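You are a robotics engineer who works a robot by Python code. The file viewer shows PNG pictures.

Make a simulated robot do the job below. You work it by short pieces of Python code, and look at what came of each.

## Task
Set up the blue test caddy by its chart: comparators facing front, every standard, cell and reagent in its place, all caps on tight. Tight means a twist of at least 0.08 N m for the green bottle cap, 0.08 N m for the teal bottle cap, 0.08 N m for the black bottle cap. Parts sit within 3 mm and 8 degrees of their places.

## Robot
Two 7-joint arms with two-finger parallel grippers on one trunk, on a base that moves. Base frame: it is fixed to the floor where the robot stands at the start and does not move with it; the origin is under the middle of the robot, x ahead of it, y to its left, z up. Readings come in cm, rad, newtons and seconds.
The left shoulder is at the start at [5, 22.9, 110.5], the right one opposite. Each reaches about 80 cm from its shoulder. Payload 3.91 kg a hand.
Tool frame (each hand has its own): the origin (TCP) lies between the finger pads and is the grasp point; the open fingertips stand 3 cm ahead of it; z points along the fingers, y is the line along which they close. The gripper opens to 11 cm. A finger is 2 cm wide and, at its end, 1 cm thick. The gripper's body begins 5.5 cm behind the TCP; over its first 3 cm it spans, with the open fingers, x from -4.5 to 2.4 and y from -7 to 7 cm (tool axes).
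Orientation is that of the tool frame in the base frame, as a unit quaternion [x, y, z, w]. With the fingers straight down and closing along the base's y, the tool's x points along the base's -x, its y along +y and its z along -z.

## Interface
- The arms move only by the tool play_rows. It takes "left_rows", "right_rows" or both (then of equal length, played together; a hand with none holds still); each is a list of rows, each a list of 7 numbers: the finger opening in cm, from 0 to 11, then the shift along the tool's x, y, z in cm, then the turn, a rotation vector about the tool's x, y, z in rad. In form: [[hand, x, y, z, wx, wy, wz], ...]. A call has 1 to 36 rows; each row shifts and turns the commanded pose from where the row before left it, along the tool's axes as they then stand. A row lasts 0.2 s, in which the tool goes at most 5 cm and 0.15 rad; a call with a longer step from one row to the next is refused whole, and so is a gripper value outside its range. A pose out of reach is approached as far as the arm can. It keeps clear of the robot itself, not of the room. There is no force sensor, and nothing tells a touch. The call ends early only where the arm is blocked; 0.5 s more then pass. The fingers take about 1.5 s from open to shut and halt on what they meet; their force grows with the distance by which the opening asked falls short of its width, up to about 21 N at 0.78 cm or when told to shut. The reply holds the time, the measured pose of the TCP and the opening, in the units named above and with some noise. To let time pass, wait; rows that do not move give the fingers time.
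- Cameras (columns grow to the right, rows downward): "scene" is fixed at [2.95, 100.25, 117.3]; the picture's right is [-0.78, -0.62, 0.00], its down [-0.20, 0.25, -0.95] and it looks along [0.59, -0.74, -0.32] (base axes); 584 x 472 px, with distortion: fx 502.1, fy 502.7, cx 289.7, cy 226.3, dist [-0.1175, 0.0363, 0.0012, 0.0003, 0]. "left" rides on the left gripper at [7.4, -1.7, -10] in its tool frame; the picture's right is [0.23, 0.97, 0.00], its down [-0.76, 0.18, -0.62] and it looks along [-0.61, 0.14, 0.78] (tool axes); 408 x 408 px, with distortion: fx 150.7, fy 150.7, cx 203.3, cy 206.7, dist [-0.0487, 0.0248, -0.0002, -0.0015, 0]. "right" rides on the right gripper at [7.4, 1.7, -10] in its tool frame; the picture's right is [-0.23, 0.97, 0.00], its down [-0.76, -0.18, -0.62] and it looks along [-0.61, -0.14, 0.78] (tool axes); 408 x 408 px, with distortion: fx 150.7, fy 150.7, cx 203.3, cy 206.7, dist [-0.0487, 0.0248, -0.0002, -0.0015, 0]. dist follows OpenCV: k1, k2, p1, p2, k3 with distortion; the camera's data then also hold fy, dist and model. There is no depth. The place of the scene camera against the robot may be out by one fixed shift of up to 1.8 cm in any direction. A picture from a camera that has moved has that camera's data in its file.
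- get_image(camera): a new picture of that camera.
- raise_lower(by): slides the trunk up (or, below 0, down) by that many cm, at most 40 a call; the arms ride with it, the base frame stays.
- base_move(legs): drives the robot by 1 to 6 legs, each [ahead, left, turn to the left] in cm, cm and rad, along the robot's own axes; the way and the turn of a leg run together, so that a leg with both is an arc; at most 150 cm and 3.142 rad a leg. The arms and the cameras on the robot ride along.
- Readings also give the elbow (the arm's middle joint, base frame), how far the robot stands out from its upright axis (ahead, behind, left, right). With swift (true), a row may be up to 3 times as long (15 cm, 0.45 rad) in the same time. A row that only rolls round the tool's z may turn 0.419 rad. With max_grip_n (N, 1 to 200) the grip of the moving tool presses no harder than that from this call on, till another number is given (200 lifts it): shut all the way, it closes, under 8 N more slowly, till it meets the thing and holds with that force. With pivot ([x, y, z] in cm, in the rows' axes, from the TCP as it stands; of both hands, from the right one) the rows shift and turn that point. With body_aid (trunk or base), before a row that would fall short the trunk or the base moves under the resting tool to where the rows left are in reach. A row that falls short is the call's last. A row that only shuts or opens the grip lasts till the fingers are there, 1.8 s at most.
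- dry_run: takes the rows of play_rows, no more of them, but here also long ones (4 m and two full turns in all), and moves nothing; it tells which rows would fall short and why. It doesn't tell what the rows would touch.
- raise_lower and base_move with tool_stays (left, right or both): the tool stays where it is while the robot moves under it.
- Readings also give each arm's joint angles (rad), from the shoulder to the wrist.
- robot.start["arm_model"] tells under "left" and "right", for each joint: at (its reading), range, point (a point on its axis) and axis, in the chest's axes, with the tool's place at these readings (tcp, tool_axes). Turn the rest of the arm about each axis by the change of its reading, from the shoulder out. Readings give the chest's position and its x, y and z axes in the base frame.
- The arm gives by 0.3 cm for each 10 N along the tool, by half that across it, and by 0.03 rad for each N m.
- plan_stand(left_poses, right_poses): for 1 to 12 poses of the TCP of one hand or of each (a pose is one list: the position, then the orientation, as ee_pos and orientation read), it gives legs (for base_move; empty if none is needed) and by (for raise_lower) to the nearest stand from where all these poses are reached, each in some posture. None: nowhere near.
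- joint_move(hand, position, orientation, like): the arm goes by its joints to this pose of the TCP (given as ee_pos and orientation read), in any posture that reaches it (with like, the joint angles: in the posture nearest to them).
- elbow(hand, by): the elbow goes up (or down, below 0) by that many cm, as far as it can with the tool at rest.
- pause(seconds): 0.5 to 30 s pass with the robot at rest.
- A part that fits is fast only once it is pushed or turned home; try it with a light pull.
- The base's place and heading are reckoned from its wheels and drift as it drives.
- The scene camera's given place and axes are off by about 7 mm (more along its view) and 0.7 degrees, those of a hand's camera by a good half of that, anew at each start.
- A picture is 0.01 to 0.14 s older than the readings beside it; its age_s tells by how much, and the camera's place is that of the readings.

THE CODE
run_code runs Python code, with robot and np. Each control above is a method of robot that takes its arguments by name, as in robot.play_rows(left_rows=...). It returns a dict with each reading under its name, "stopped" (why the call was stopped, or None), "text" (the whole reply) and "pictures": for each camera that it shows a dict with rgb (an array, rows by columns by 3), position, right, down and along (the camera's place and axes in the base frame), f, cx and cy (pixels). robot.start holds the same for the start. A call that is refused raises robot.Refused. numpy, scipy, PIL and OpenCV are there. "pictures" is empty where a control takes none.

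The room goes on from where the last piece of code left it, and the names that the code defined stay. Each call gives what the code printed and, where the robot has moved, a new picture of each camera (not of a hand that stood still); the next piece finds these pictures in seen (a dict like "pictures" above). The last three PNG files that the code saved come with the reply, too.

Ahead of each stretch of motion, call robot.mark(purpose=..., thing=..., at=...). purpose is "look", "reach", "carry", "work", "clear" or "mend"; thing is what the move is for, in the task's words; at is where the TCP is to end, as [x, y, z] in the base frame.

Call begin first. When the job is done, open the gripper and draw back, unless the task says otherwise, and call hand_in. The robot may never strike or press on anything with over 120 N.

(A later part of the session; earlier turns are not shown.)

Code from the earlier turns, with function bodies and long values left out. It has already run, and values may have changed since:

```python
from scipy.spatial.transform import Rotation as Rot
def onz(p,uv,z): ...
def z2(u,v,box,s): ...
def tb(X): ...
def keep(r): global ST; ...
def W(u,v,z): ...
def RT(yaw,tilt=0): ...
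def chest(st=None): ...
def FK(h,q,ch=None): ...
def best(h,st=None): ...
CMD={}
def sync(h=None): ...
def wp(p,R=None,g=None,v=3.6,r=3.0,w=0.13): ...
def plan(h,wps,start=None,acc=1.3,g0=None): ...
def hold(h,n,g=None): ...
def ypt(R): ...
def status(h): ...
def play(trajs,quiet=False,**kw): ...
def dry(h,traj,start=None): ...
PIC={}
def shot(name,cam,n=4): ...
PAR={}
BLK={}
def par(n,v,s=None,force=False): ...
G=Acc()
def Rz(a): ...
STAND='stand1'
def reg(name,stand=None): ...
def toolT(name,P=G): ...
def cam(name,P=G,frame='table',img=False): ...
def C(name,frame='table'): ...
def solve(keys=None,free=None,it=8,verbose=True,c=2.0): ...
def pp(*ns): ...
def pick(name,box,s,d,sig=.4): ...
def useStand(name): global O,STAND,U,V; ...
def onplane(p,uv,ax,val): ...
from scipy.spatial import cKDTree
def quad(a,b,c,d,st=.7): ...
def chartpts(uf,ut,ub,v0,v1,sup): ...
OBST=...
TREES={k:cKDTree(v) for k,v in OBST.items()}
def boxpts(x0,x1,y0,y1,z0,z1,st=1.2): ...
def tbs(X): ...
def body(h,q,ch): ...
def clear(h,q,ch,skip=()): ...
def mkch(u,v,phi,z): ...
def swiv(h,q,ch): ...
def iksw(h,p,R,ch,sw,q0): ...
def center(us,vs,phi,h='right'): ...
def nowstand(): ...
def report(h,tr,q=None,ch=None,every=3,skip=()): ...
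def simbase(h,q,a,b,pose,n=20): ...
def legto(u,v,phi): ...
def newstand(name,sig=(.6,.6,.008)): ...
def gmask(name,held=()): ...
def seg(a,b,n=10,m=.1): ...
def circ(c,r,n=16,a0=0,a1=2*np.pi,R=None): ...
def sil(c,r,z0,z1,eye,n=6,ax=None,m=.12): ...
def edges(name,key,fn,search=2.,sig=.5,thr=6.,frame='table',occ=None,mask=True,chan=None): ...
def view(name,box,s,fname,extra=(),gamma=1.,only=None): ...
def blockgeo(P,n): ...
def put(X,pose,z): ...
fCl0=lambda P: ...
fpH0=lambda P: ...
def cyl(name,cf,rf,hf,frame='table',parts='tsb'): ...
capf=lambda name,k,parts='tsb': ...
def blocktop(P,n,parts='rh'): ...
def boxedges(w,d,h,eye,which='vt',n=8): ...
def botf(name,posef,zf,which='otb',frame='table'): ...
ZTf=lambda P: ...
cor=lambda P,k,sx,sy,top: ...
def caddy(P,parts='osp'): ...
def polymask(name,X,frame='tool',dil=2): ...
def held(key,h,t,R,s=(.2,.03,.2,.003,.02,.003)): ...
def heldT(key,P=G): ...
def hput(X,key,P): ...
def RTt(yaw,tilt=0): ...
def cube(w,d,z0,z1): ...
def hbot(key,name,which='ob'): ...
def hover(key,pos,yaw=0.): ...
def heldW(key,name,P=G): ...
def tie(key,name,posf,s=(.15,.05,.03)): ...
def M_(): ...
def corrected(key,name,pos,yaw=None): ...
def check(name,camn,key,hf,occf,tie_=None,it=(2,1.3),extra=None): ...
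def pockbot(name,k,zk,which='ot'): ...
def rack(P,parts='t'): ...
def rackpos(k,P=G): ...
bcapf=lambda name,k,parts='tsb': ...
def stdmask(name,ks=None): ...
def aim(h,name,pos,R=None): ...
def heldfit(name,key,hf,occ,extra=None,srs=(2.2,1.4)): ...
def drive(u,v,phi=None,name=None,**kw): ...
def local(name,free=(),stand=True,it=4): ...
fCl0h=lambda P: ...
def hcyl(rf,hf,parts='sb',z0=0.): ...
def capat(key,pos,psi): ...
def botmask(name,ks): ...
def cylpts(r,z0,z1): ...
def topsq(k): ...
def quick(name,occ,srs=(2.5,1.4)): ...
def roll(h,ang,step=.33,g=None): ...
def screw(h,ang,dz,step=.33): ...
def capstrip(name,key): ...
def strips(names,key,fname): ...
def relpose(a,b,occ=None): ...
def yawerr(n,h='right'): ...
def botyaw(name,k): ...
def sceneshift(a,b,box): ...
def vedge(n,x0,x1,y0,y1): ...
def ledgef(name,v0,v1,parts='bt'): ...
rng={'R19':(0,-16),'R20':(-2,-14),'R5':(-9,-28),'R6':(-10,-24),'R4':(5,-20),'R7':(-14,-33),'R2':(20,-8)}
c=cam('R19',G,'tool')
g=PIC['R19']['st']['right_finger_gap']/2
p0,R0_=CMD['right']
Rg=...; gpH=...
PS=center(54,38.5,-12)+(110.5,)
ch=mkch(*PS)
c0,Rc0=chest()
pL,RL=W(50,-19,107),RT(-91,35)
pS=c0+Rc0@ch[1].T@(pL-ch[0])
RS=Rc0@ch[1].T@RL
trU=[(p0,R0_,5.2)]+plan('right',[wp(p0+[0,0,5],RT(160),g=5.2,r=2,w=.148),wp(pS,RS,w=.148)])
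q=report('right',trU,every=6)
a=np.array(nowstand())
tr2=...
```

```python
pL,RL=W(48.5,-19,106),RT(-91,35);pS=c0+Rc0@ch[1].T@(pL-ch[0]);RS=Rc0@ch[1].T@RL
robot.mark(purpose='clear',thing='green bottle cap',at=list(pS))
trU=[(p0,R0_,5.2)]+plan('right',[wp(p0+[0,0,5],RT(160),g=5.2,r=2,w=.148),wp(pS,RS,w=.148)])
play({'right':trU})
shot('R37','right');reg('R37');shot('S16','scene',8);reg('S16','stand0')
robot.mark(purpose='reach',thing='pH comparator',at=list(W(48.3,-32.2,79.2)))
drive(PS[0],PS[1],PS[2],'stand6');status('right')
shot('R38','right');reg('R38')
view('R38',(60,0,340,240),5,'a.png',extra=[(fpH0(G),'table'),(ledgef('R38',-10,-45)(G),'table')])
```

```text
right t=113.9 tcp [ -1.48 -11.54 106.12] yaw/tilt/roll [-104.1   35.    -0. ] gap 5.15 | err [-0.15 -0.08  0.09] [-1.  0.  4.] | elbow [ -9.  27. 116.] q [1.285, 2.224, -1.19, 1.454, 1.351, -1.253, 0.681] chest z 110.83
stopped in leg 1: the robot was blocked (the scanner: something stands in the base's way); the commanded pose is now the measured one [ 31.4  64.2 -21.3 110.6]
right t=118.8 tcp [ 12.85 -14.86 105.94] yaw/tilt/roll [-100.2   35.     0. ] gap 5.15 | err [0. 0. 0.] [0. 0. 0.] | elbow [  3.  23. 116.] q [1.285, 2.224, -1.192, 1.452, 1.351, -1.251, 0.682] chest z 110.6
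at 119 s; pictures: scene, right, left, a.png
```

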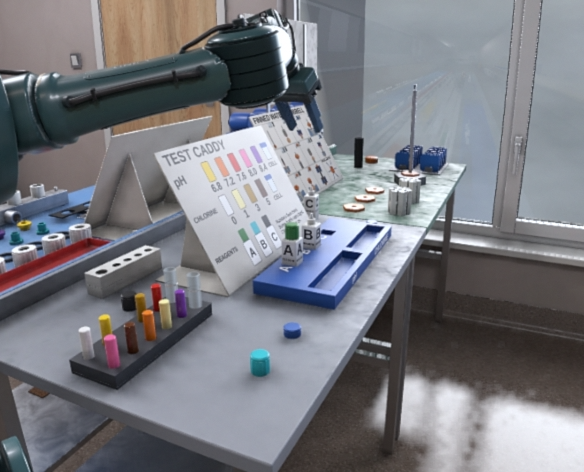

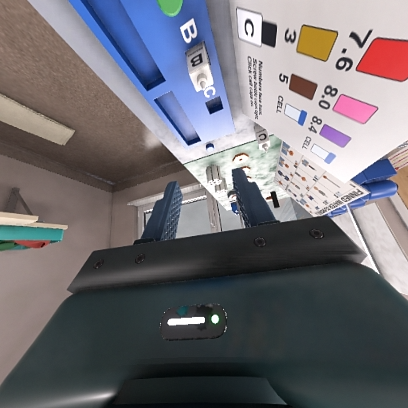

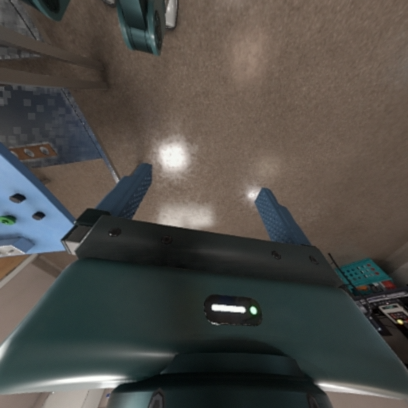

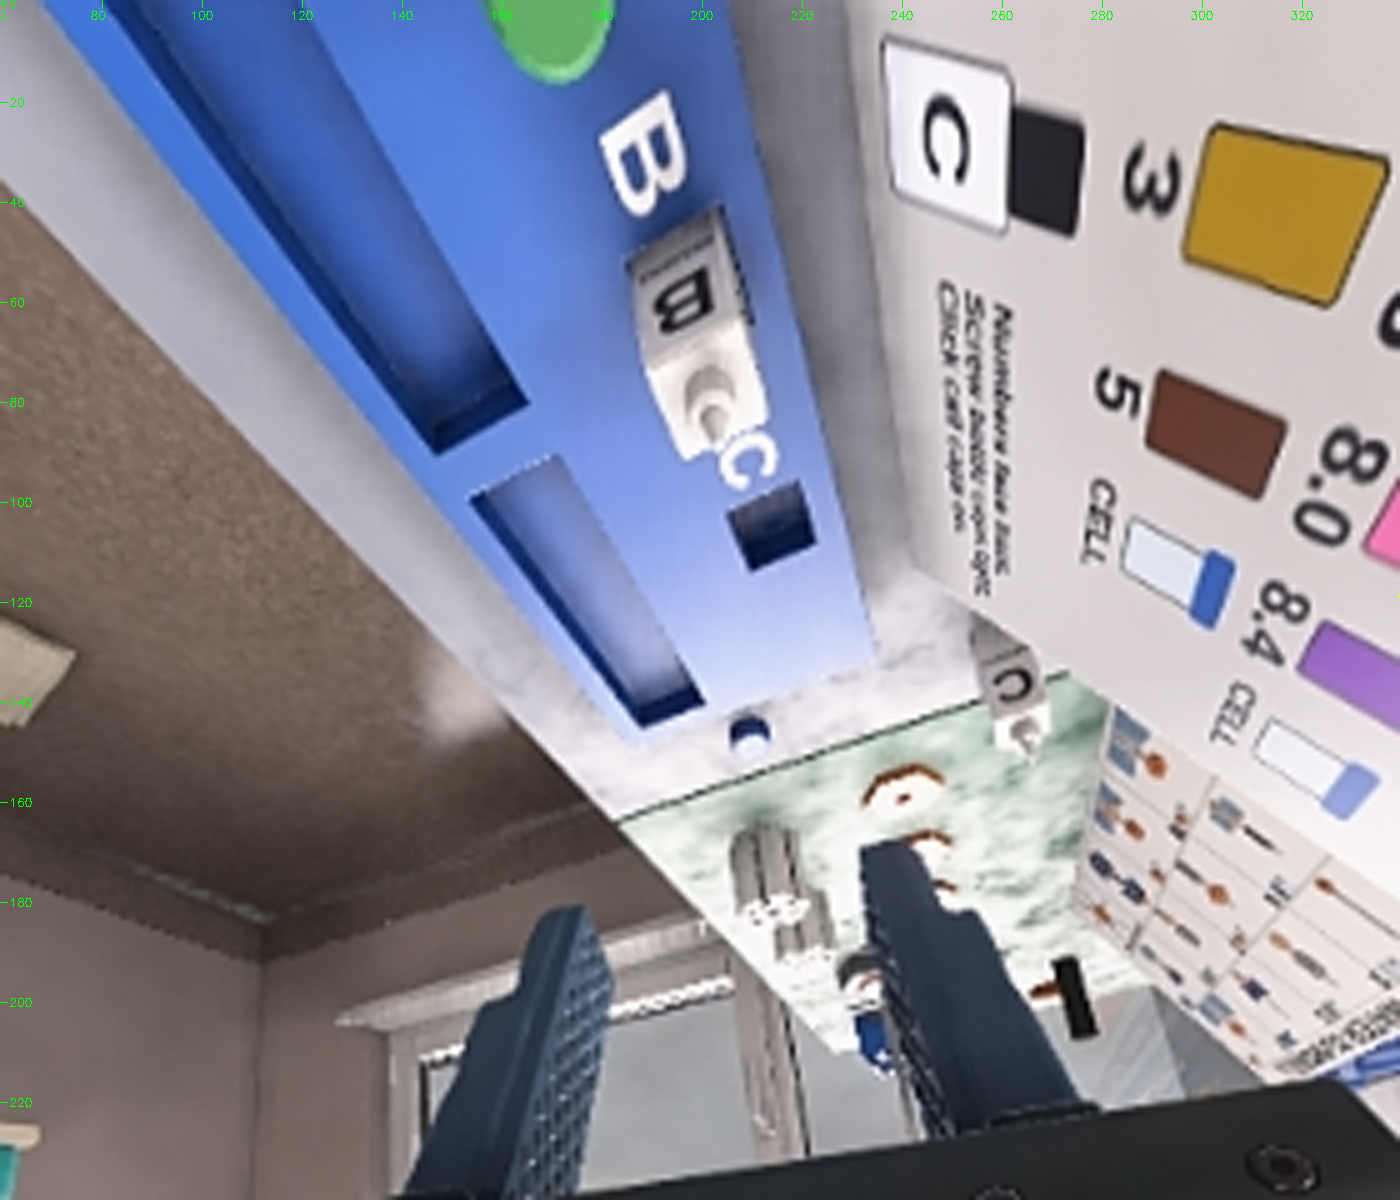

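```python
occ=botmask('R38',['A1','B1'])
for sr in (4,2,1.4): edges('R38','cad',caddy,sr,occ=occ);local('R38')
print(np.round(nowstand(),1),ST['stands out'])
robot.mark(purpose='reach',thing='pH comparator',at=list(W(48.3,-32.2,79.2)))
l1=legto(PS[0],66.5,PS[2]);d=Rz(-np.radians(PS[2]))@[0,PS[1]+.3-66.5,0];l2=[float(d[0]),float(d[1]),0.]
print(l1,l2)
r=keep(robot.base_move(legs=[l1,l2]));print(r['stopped'],np.round(nowstand(),1));newstand('stand7');sync();status('right')
shot('R39','right');reg('R39')
view('R39',(60,0,340,240),5,'a.png',extra=[(fpH0(G),'table'),(ledgef('R39',-10,-45)(G),'table')])
```

```text
[ 31.5  64.2 -21.4 110.6] [37.9, 29.5, 59.6, 83.5]
[20.81393181345433, 8.608397158365245, 0.1646599823022699] [0.8858829165405242, -4.167751442629139, 0.0]
stopped in leg 2: the robot was blocked (the scanner: something stands in the base's way); the commanded pose is now the measured one [ 53.5  64.9 -11.6 110.8]
right t=122.8 tcp [ 48.6  -16.21 106.05] yaw/tilt/roll [-90.4  35.    0. ] gap 5.15 | err [0. 0. 0.] [0. 0. 0.] | elbow [ 33.  19. 116.] q [1.285, 2.224, -1.192, 1.452, 1.351, -1.251, 0.682] chest z 110.76
at 123 s; pictures: scene, right, left, a.png
```

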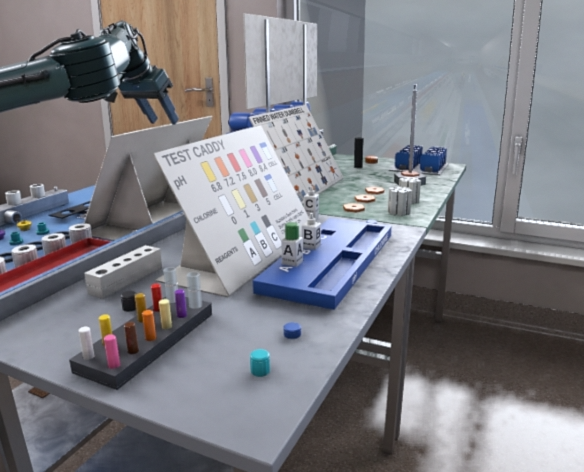

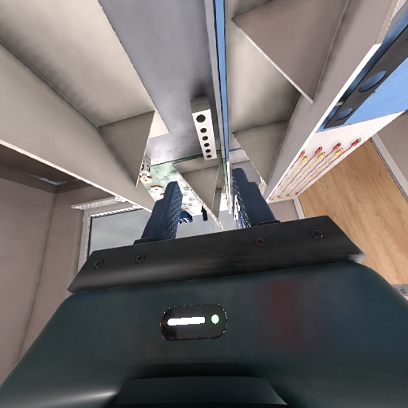

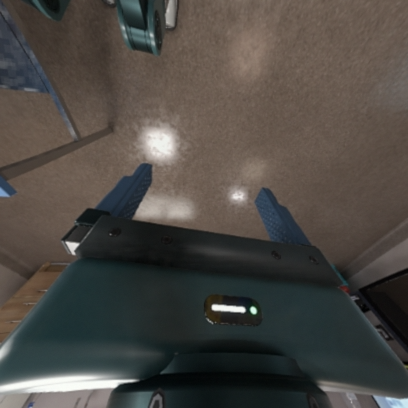

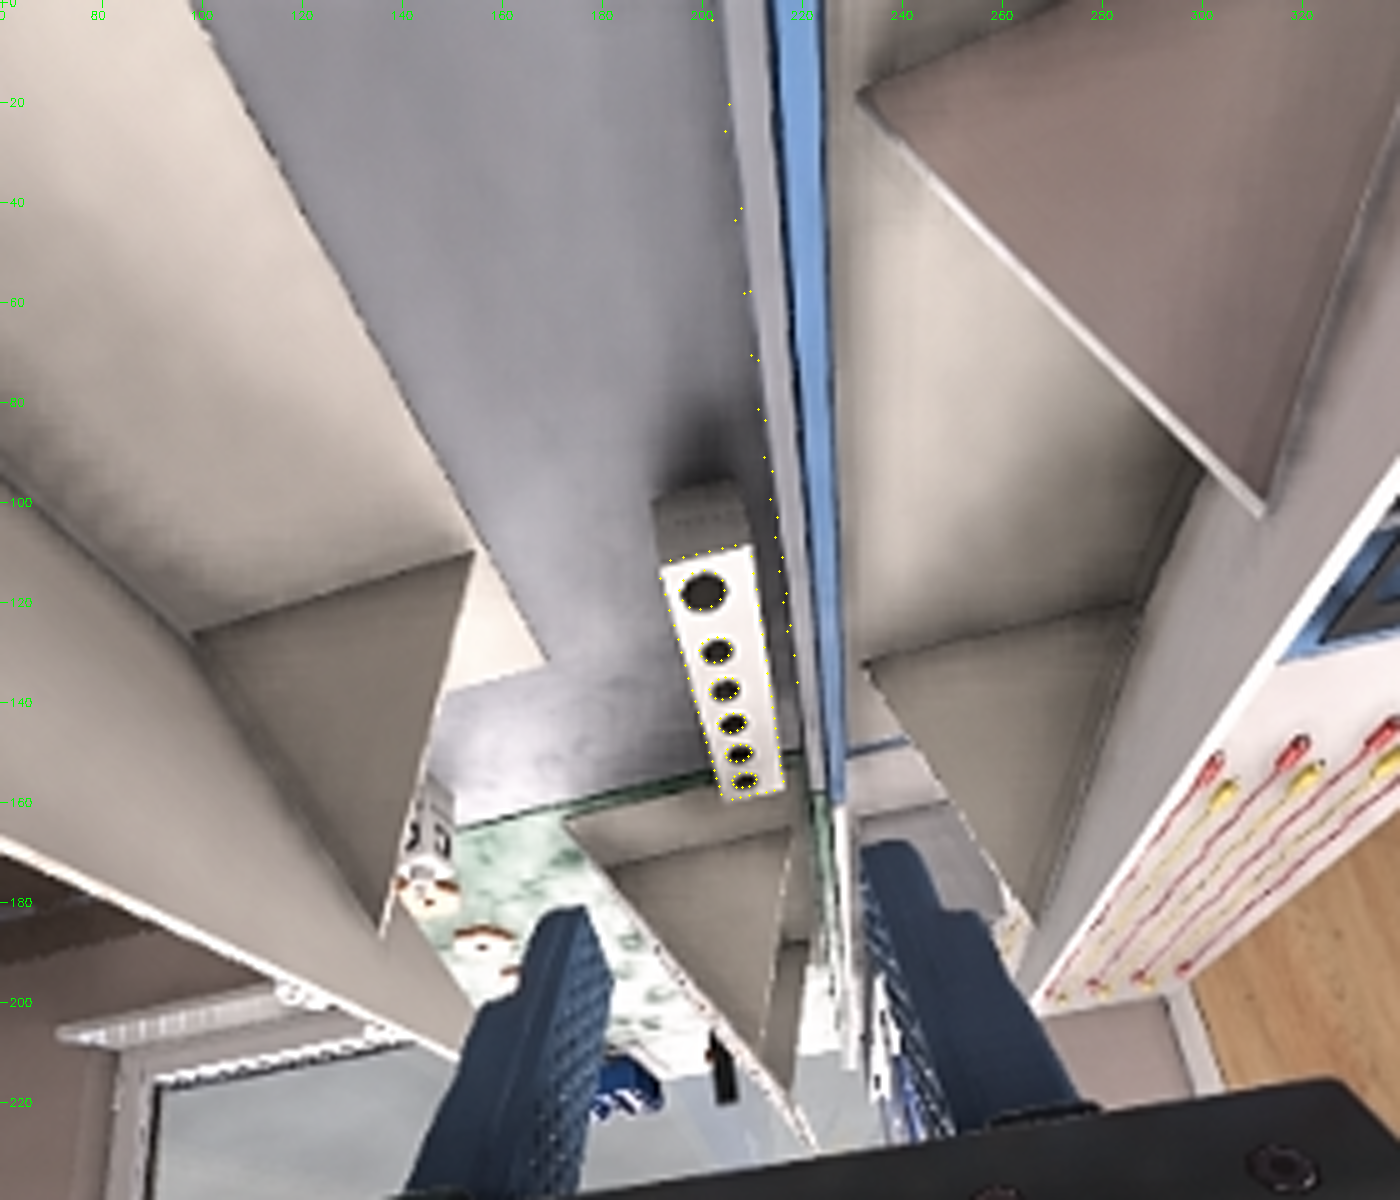

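```python
for sr in (2.5,1.4):
    edges('R39','pH0',fpH0,sr,thr=20,sig=.6);edges('R39','ledge',ledgef('R39',-12,-42,'t'),sr,thr=5,sig=.8);local('R39')
pick('R39',(60,0),5,dict(sup2=(474,551)),.6)
solve(it=3,verbose=False);useStand(STAND);pp('stand7','pH0','ledge');print(np.round(nowstand(),1))
c7=C('R39');print('nb supports',onz(c7,z2(858,92,(60,0),5),74.3),onz(c7,z2(863,664,(60,0),5),74.3),onplane(c7,z2(1266,517,(60,0),5),1,-19.6))
a=np.array(nowstand());a[3]-=10;ch=mkch(*a);q=ST['right_joint angles'];p,R,_,_=FK('right',q,ch);print(tb(p),clear('right',q,ch))
gpH=W(48.25,-30.9,79.2);Rg=RT(-91.6,45)
tr2=plan('right',[wp(gpH-Rg[:,2]*5,Rg,r=0),wp(gpH,r=0),wp(W(47.2,-7.5,79.2),RT(-90,45),r=0),wp(W(47.2,-11,84),RT(-90,20)),wp(W(47.2,-17,83.5),RT(-90),r=1.5),wp(W(47.2,-17,79.4))],start=(p,R))
report('right',tr2,q,ch,every=2)
```

```text
stand7       [47.3   31.791  0.248] +- [0.105 0.182 0.003]
pH0          [ 48.098 -40.972   3.113] +- [0.078 0.099 0.003]
ledge        [52.26   0.007 78.001  1.2  ] +- [0.062 0.002 0.053 0.5  ]
[ 53.4  65.1 -11.6 110.8]
nb supports [ 56.47 -19.94  74.3 ] [ 56.48 -45.38  74.3 ] [ 62.16 -19.6   95.29]
[ 48.49 -16.    96.1 ] (2.5, 'grip/nb')
  1 [ 48.5 -17.6  94.2] [ 1.3   2.19 -1.26  1.41  1.32 -1.18  0.69] 0.0 (2.5, 'grip/nb') [ 33.  19. 106.]
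  3 [ 48.4 -21.9  89.2] [ 1.35  2.1  -1.44  1.26  1.26 -0.98  0.69] 0.0 (2.5, 'fore/chart') [ 35.  17. 104.]
  5 [ 48.4 -26.4  83.8] [ 1.42  1.95 -1.66  1.02  1.28 -0.74  0.68] 0.0 (2.4, 'fore/chart') [ 38.  15. 102.]
  7 [ 48.2 -30.3  79.2] [ 1.57  1.73 -2.04  0.62  1.65 -0.55  0.44] 0.0 (1.0, 'cam/ledge') [ 44.  12. 100.]
  9 [ 47.9 -23.3  79.2] [ 1.31  2.02 -1.8   1.21  1.17 -0.58  0.97] 0.0 (1.2, 'cam/ledge') [ 37.  16. 103.]
  11 [ 47.6 -16.2  79.2] [ 1.29  2.22 -1.79  1.59  0.91 -0.65  1.25] 0.0 (1.5, 'cam/ledge') [ 32.  20. 105.]
  13 [47.3 -9.2 79.2] [ 1.31  2.4  -1.82  1.9   0.74 -0.74  1.4 ] 0.0 (1.8, 'cam/ledge') [ 29.  24. 106.]
  15 [47.2 -9.  81.3] [ 1.09  2.38 -1.65  1.81  1.23 -0.72  1.11] 0.0 (4.1, 'fore/chart') [ 31.  23. 110.]
  17 [ 47.2 -11.5  83.4] [ 1.01  2.26 -1.51  1.5   1.74 -0.95  0.66] 0.0 (3.6, 'fore/chart') [ 34.  20. 110.]
  19 [ 47.2 -15.5  83.6] [ 1.    1.98 -1.41  0.96  1.94 -1.32  0.34] 0.0 (4.0, 'fore/chart') [ 39.  15. 107.]
  21 [ 47.2 -17.   80. ] [ 1.02  1.8  -1.5   0.65  2.02 -1.39  0.19] 0.0 (4.5, 'grip/nb') [ 43.  12. 104.]
  22 [ 47.2 -17.   79.4] [ 1.02  1.79 -1.53  0.65  2.04 -1.37  0.18] 0.0 (4.4, 'grip/nb') [ 44.  12. 103.]
  min clearance (1.0, 'cam/ledge') max err 0.0
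at 123 s; pictures: none, as the robot has not moved
```

```python
OBST['nb']=chartpts(74,59,56.4,-10.5,-53,(-19.9,-45.4));TREES['nb']=cKDTree(OBST['nb'])
r=keep(robot.raise_lower(by=-10));print(r['stopped']);sync();status('right')
tr=plan('right',[wp(gpH-Rg[:,2]*4,Rg,v=3)]);tr+=[tr[-1]]*2
print(dry('right',tr+plan('right',[wp(gpH)],start=tr[-1][:2])))
```

```text
None
right t=124.5 tcp [ 48.52 -16.03  96.08] yaw/tilt/roll [-90.4  35.   -0.1] gap 5.15 | err [0. 0. 0.] [0. 0. 0.] | elbow [ 33.  20. 106.] q [1.279, 2.224, -1.189, 1.452, 1.354, -1.251, 0.681] chest z 100.64
every row is in reach
at 125 s; pictures: scene, right, left
```

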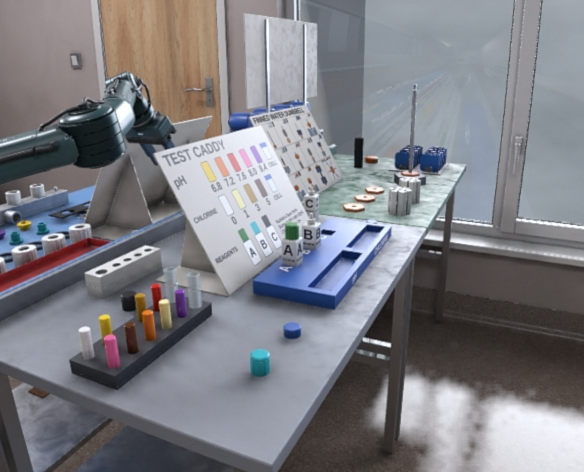

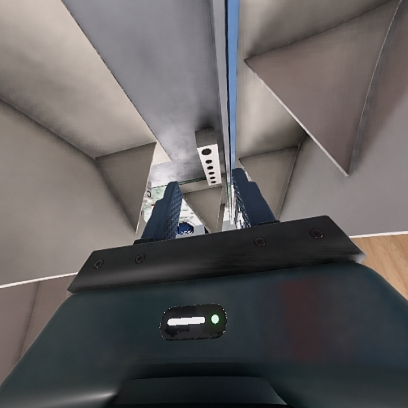

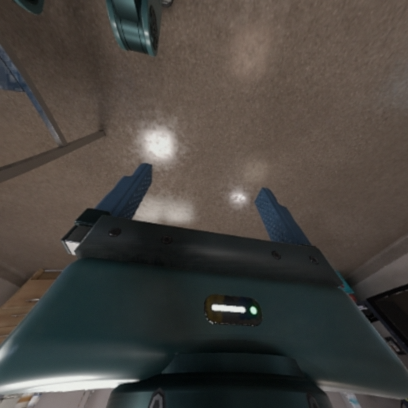

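```python
shot('R40','right');reg('R40')
for sr in (2.5,1.4):
    edges('R40','pH0',fpH0,sr,thr=20,sig=.6);edges('R40','ledge',ledgef('R40',-12,-42,'t'),sr,thr=5,sig=.8);local('R40')
gpH=W(48.25,-30.9,79.2);Rg=RT(-91.6,45)
tr=plan('right',[wp(gpH-Rg[:,2]*4,Rg,v=3)]);tr+=[tr[-1]]*2
play({'right':tr})
shot('R41','right');reg('R41')
for sr in (2.5,1.4):
    edges('R41','pH0',fpH0,sr,thr=20,sig=.6);edges('R41','ledge',ledgef('R41',-18,-36,'bt'),sr,thr=4,sig=.8);local('R41')
solve(it=3,verbose=False);useStand(STAND);pp('pH0','ledge','n_R41');print(toolT('R41')[0])
view('R41',(150,110,290,240),9,'a.png')
```

```text
right t=126.8 tcp [ 48.34 -28.07  81.91] yaw/tilt/roll [-91.6  45.   -0.1] gap 5.15 | err [ 0.01 -0.   -0.12] [-1.  1.  0.] | elbow [ 40.  14. 101.] q [1.424, 1.88, -1.745, 0.899, 1.353, -0.66, 0.646] chest z 100.64
pH0          [ 48.1   -40.979   3.113] +- [0.077 0.097 0.002]
ledge        [52.26   0.007 78.002  1.2  ] +- [0.061 0.002 0.051 0.5  ]
n_R41        [ 0.016 -0.012  0.014 -0.    -0.     0.   ] +- [0.034 0.046 0.027 0.001 0.001 0.001]
[ 48.37 -28.1   81.92]
at 127 s; pictures: scene, right, a.png
```

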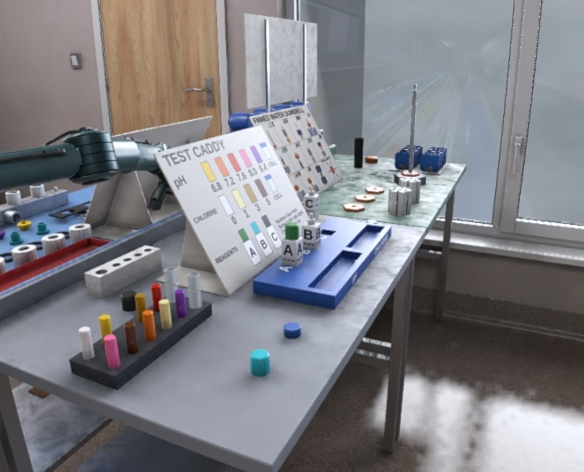

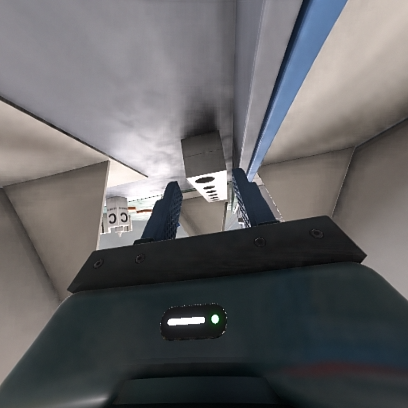

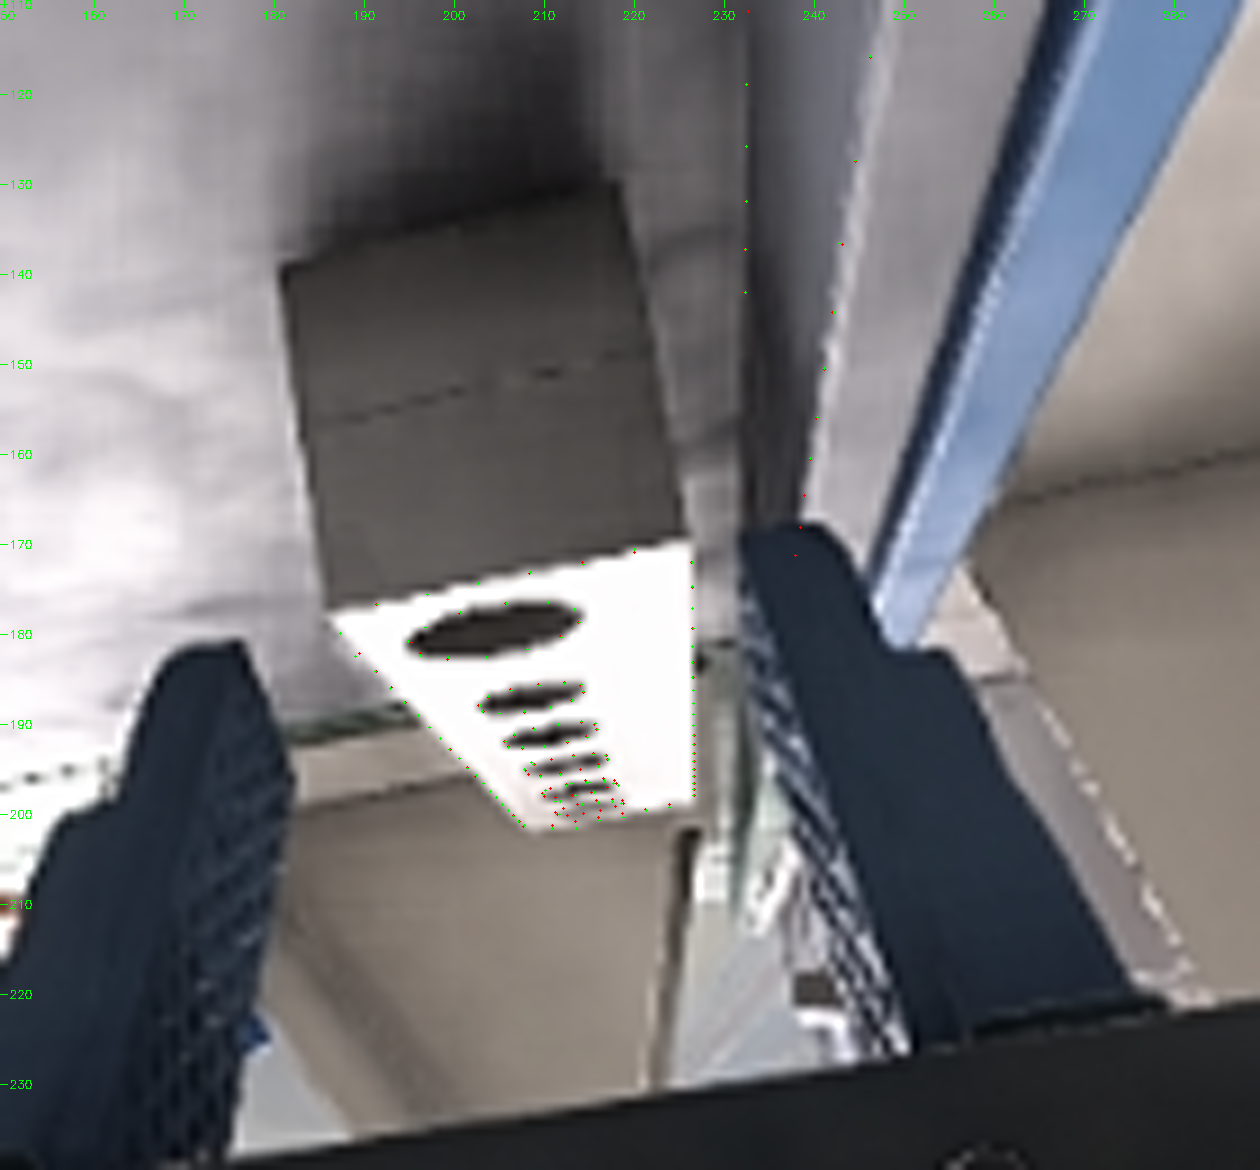

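```python
p=aim('right','R41',[48.26,-31.0,79.2])
tr=plan('right',[wp(p,Rg,v=1.)]);tr+=[tr[-1]]
play({'right':tr})
e=tb(best('right')[0])-tb(CMD['right'][0])
assert np.abs(e).max()<.3
play({'right':hold('right',2,0.)},max_grip_n=14)
shot('R42','right');reg('R42')
view('R42',(150,110,290,240),8,'a.png',extra=[(fpH0(G),'table')])
```

```text
right t=128.2 tcp [ 48.29 -30.99  79.22] yaw/tilt/roll [-91.5  44.9  -0.2] gap 5.15 | err [ 0.06 -0.   -0.08] [1. 3. 1.] | elbow [ 46.  12. 100.] q [1.56, 1.682, -2.096, 0.538, 1.785, -0.546, 0.354] chest z 100.64
right t=129.1 tcp [ 48.24 -30.99  79.23] yaw/tilt/roll [-91.5  45.   -0.2] gap 4.42 | err [ 0.   -0.   -0.07] [-1.  3.  1.] | elbow [ 46.  12. 100.] q [1.56, 1.682, -2.098, 0.536, 1.785, -0.546, 0.353] chest z 100.64
at 129 s; pictures: scene, right, a.png
```

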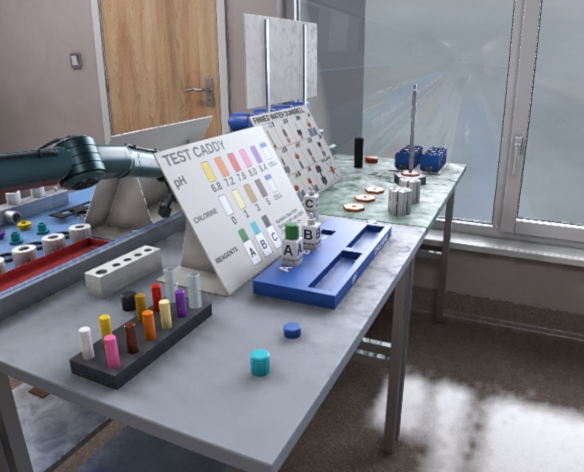

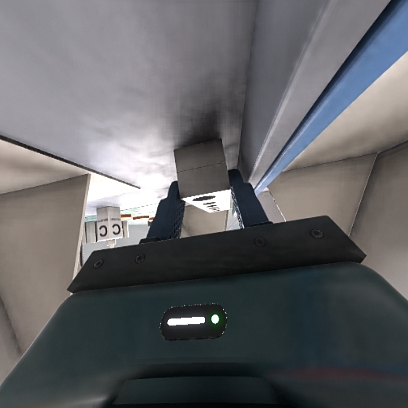

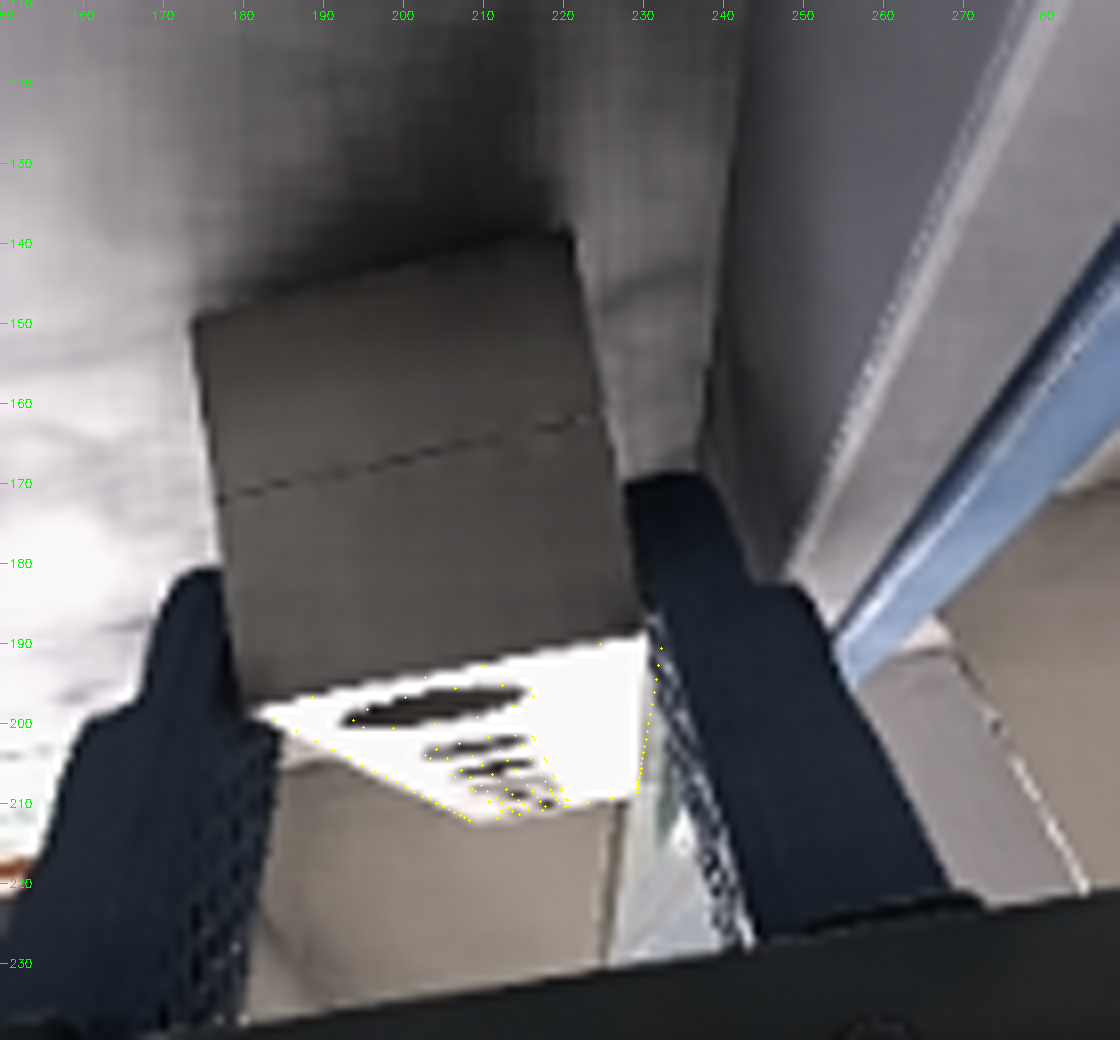

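```python
robot.mark(purpose='work',thing='pH comparator',at=list(W(47,-7.5,79.2)))
p0=CMD['right'][0]
tr=plan('right',[wp(p0+M_()@[-.6,6,.05],v=2.2,r=3),wp(p0+M_()@[-1.1,23.6,.05],v=2.5)],acc=.8);tr+=[tr[-1]]
report('right',tr,every=20)
play({'right':tr})
shot('R43','right');reg('R43')
tt,Rt=toolT('R43');t42,_=toolT('R42');par('pH1',G('pH0')+np.r_[(tt-t42)[:2]+[-.1,0],0],[1,1,.1])
fpH1=lambda P:put(blocktop(P,5),P('pH1'),P('zt'))
view('R43',(150,110,290,240),8,'a.png',extra=[(fpH1(G),'table')])
```

```text
13 [47.1 -7.4 79.4] [ 1.34  2.44 -1.82  1.98  0.7  -0.81  1.43] 0.0 (1.8, 'cam/ledge') [ 28.  25. 105.]
  min clearance (1.1, 'cam/ledge') max err 0.0
right t=132.1 tcp [47.18 -7.44 79.3 ] yaw/tilt/roll [-91.7  45.2  -0.1] gap 4.39 | err [ 0.04 -0.05 -0.05] [-4.  1. -2.] | elbow [ 28.  25. 104.] q [1.368, 2.449, -1.817, 1.977, 0.703, -0.826, 1.407] chest z 100.4
at 132 s; pictures: scene, right, a.png
```

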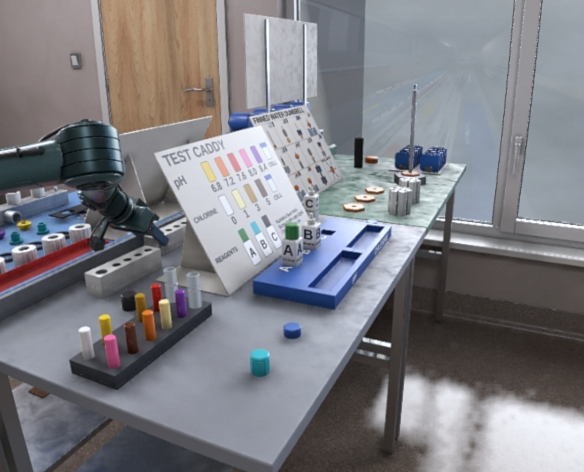

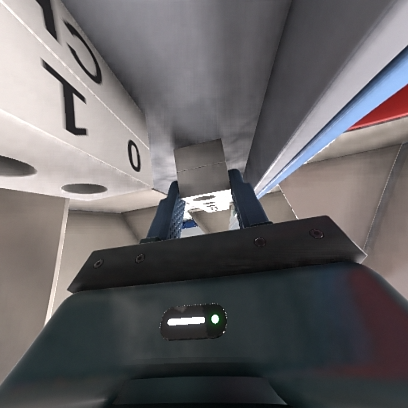

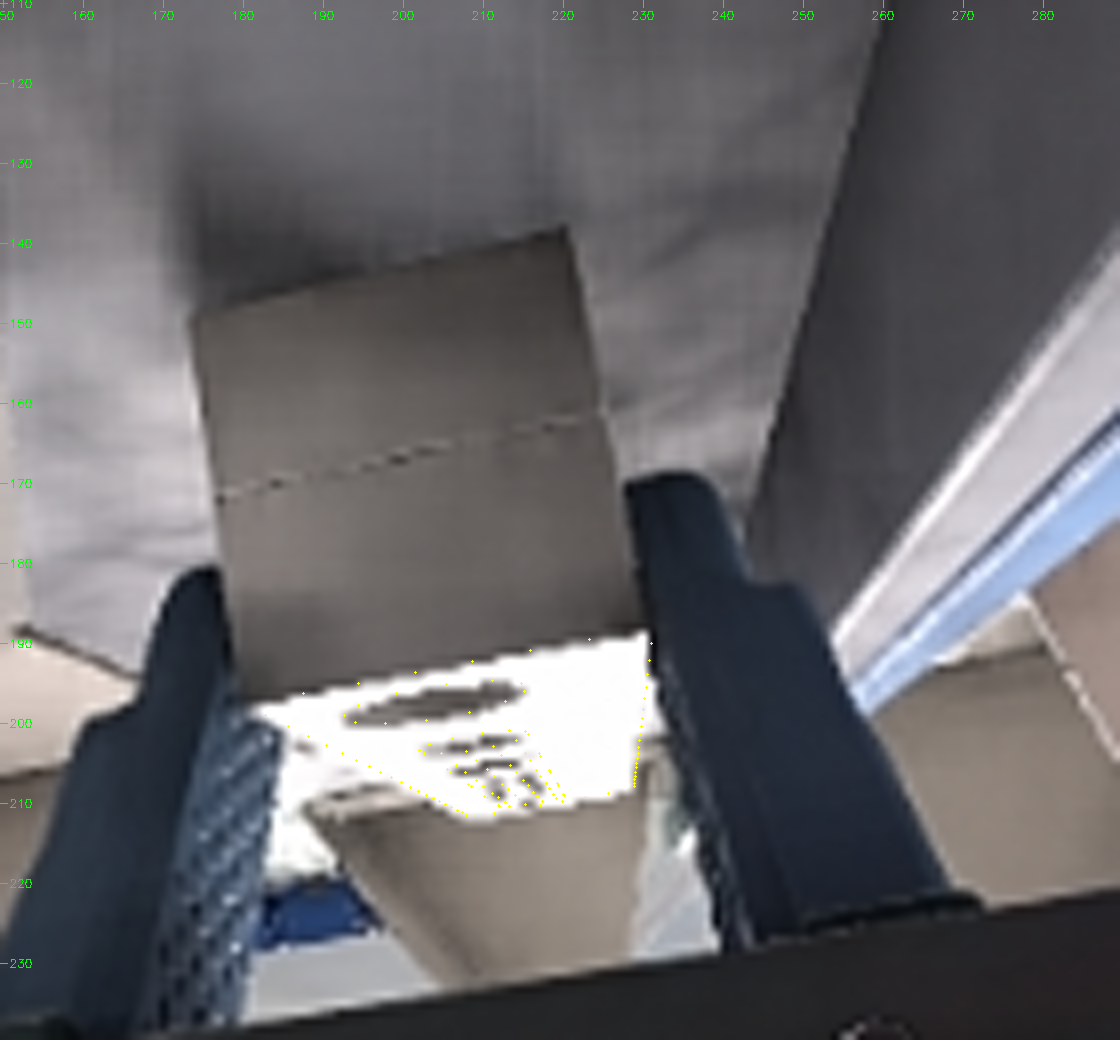

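```python
c1=G('pH1');Rv=RT(np.degrees(c1[2])-180-90)
robot.mark(purpose='reach',thing='pH comparator',at=list(W(c1[0],c1[1],79.35)))
p0,R0_=CMD['right']
tr=[(p0,R0_,6.0)]+plan('right',[wp(W(47.2,-10,82),RT(-91.6,28),g=6.,r=2),wp(W(c1[0],c1[1],82.4),Rv,v=2.5)]);tr+=[tr[-1]]
report('right',tr,every=3);print(dry('right',tr+plan('right',[wp(W(c1[0],c1[1],79.35))],start=tr[-1][:2])))
```

```text
2 [47.2 -8.2 80.2] [ 1.27  2.42 -1.73  1.91  0.95 -0.8   1.27] 0.0 (3.5, 'cam/ledge') [ 29.  24. 107.]
  5 [ 47.1 -12.4  82.1] [ 1.13  2.22 -1.54  1.46  1.66 -1.03  0.68] 0.0 (2.3, 'fore/chart') [ 33.  19. 108.]
  8 [ 47.  -17.1  82.4] [ 1.11  1.85 -1.42  0.71  1.87 -1.45  0.26] 0.0 (4.1, 'fore/chart') [ 42.  13. 104.]
  10 [ 46.9 -17.4  82.4] [ 1.1   1.8  -1.39  0.61  1.86 -1.5   0.21] 0.0 (4.8, 'fore/chart') [ 43.  12. 103.]
  min clearance (1.8, 'cam/ledge') max err 0.0
every row is in reach
at 132 s; pictures: scene
```

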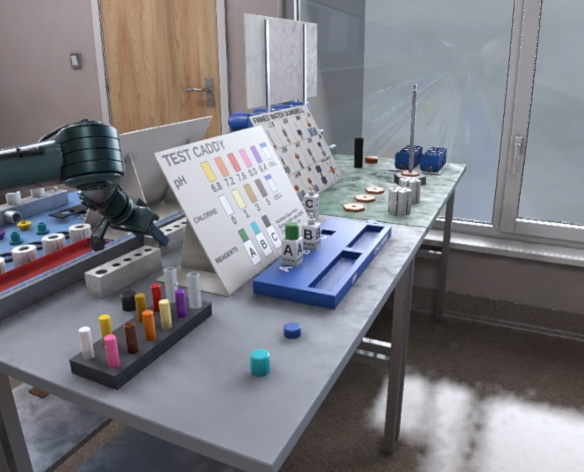

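```python
play({'right':tr})
shot('R44','right');reg('R44')
for sr in (3,1.5):
    edges('R44','pH1',fpH1,sr,thr=20,sig=.5);edges('R44','ledge',ledgef('R44',-6,-26,'bt'),sr,thr=4,sig=.8);local('R44',['pH1'])
pp('pH1','n_R44')
view('R44',(120,0,320,240),5,'a.png')
```

```text
right t=134.8 tcp [ 46.98 -17.37  82.29] yaw/tilt/roll [-91.4  -0.2   0. ] gap 6.0 | err [ 0.04  0.05 -0.11] [4. 0. 3.] | elbow [ 43.  12. 102.] q [1.15, 1.791, -1.4, 0.606, 1.82, -1.513, 0.209] chest z 100.39
pH1          [ 46.92  -17.376   3.117] +- [0.02  0.075 0.002]
n_R44        [ 0.022 -0.     0.044  0.    -0.    -0.   ] +- [0.033 0.05  0.017 0.001 0.001 0.001]
at 135 s; pictures: scene, right, a.png
```

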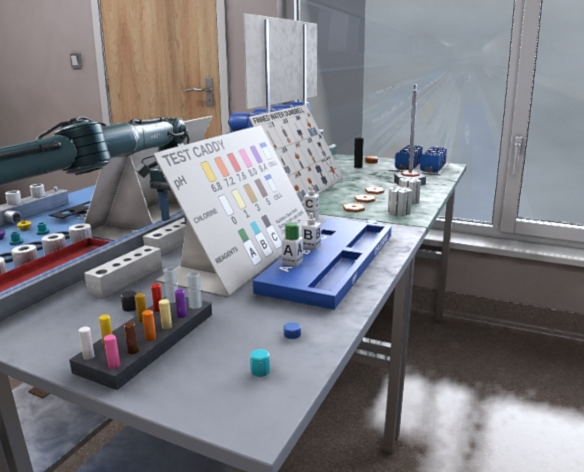

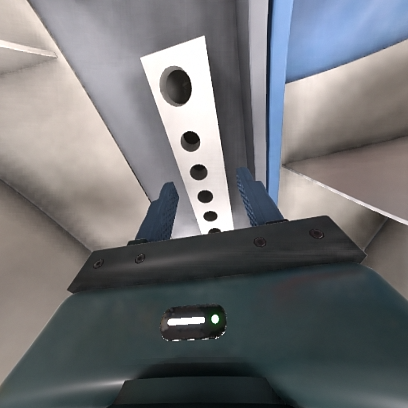

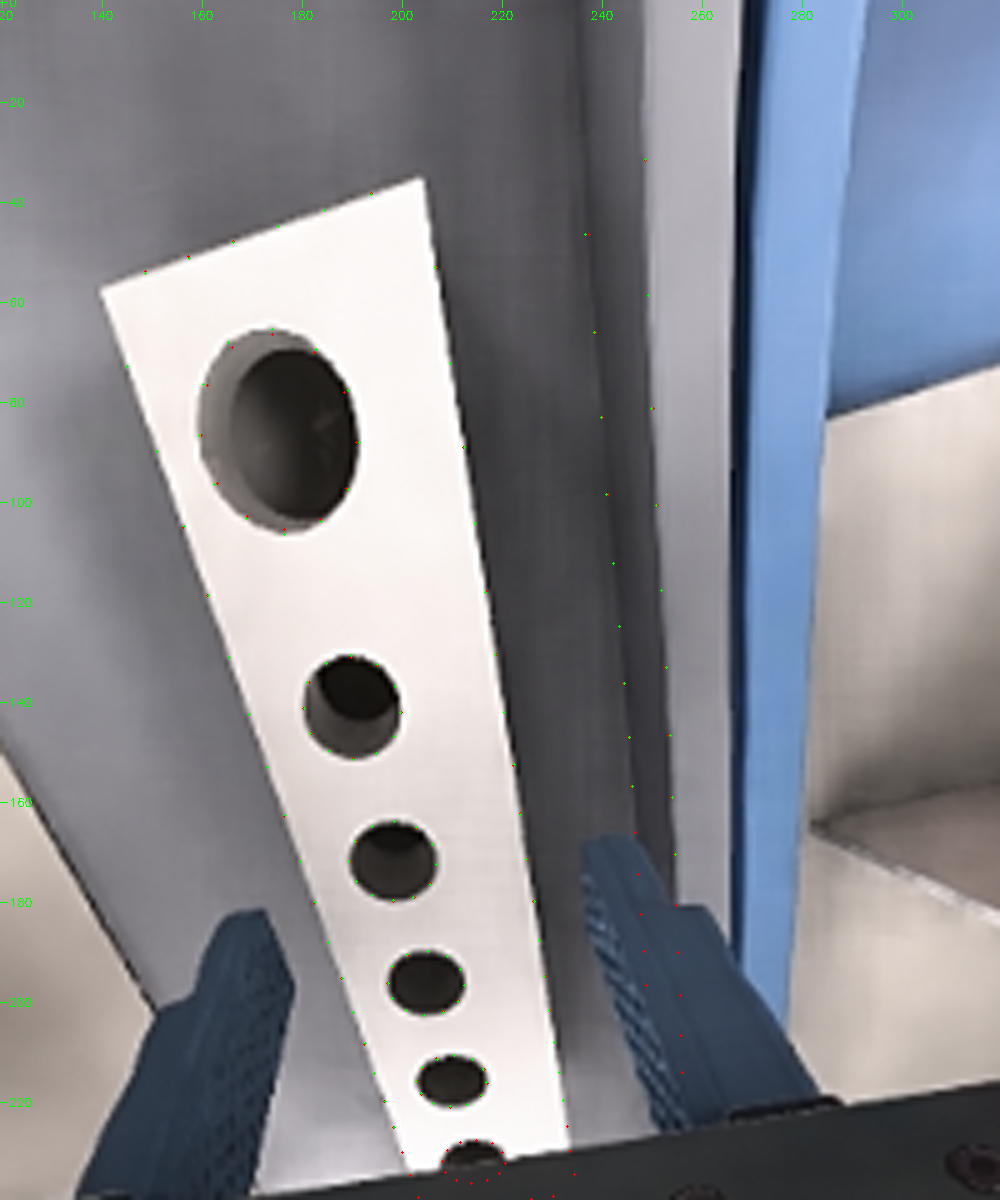

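```python
c1=G('pH1');Rv=RT(np.degrees(c1[2])-180-90);p=aim('right','R44',[c1[0],c1[1],G('zt')+G('blk')[1]+.8])
tr=plan('right',[wp(p,Rv,v=1.5)])+[(p,Rv,6.),(p,Rv,0.),(p,Rv,0.)]
play({'right':tr},max_grip_n=200)
shot('R45','right');reg('R45')
def hblock(n):
    return lambda key,name:(lambda P:hput(blocktop(P,n),key,P))
tt,Rt=toolT('R45');held('hP','right',[0,0,G('blk')[1]+.8],RTt(90).T,(.3,.03,.2,.003,.01,.005))
for sr in (2.5,1.4):
    edges('R45','hP',hblock(5)('hP','R45'),sr,frame='tool',thr=20);solve(['R45:hP'],free=['hP'],verbose=False)
pp('hP');print(heldW('hP','R45')[0],G('zt'))
view('R45',(120,0,320,240),4,'a.png')
def pose7(p,R): return [float(x) for x in p]+[float(x) for x in Rot.from_matrix(R).as_quat()]
def standof(r):
    u,v,ph,z=nowstand();ph=np.radians(ph)
    for a,b,t in r['legs']:
        s_,c_=(np.sin(t)/t,(1-np.cos(t))/t) if abs(t)>1e-6 else (1,0);d=Rz(ph)[:2,:2]@np.array([[s_,-c_],[c_,s_]])@[a,b];u+=d[0];v+=d[1];ph+=t
    return np.round([u,v,np.degrees(ph)],1)
for u in (15,25,32):
    try:
        r=robot.plan_stand(right_poses=[pose7(W(u,-48,81),RT(0))],left_poses=[pose7(W(u,10,81),RT(0))]);print(u,r['text'],standof(r) if r.get('legs') is not None else None)
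    except Exception as e: print(u,e)
```

```text
right t=136.9 tcp [ 46.94 -17.47  79.36] yaw/tilt/roll [-91.6  -0.1   0.1] gap 4.36 | err [ 0.08 -0.04 -0.07] [ 1. -2. -2.] | elbow [ 44.  12. 102.] q [1.192, 1.775, -1.569, 0.604, 1.923, -1.428, 0.201] chest z 100.39
hP           [ 0.018  0.002  5.282  0.    -0.005  0.001] +- [0.013 0.014 0.02  0.003 0.004 0.002]
[ 46.96 -17.45  74.08] 74.09977362711099
15 legs: [[-60.0, -82.5, 0.0]]
by: 0.0 [-21.9  -3.9 -11.5]
25 legs: [[-60.0, -75.0, 0.0], [0.0, 0.0, 0.262]]
by: 0.0 [-20.4   3.5   3.5]
32 legs: [[-60.0, -82.5, 0.0], [0.0, 0.0, 0.262]]
by: 0.0 [-21.9  -3.9   3.5]
at 137 s; pictures: scene, right, a.png
```

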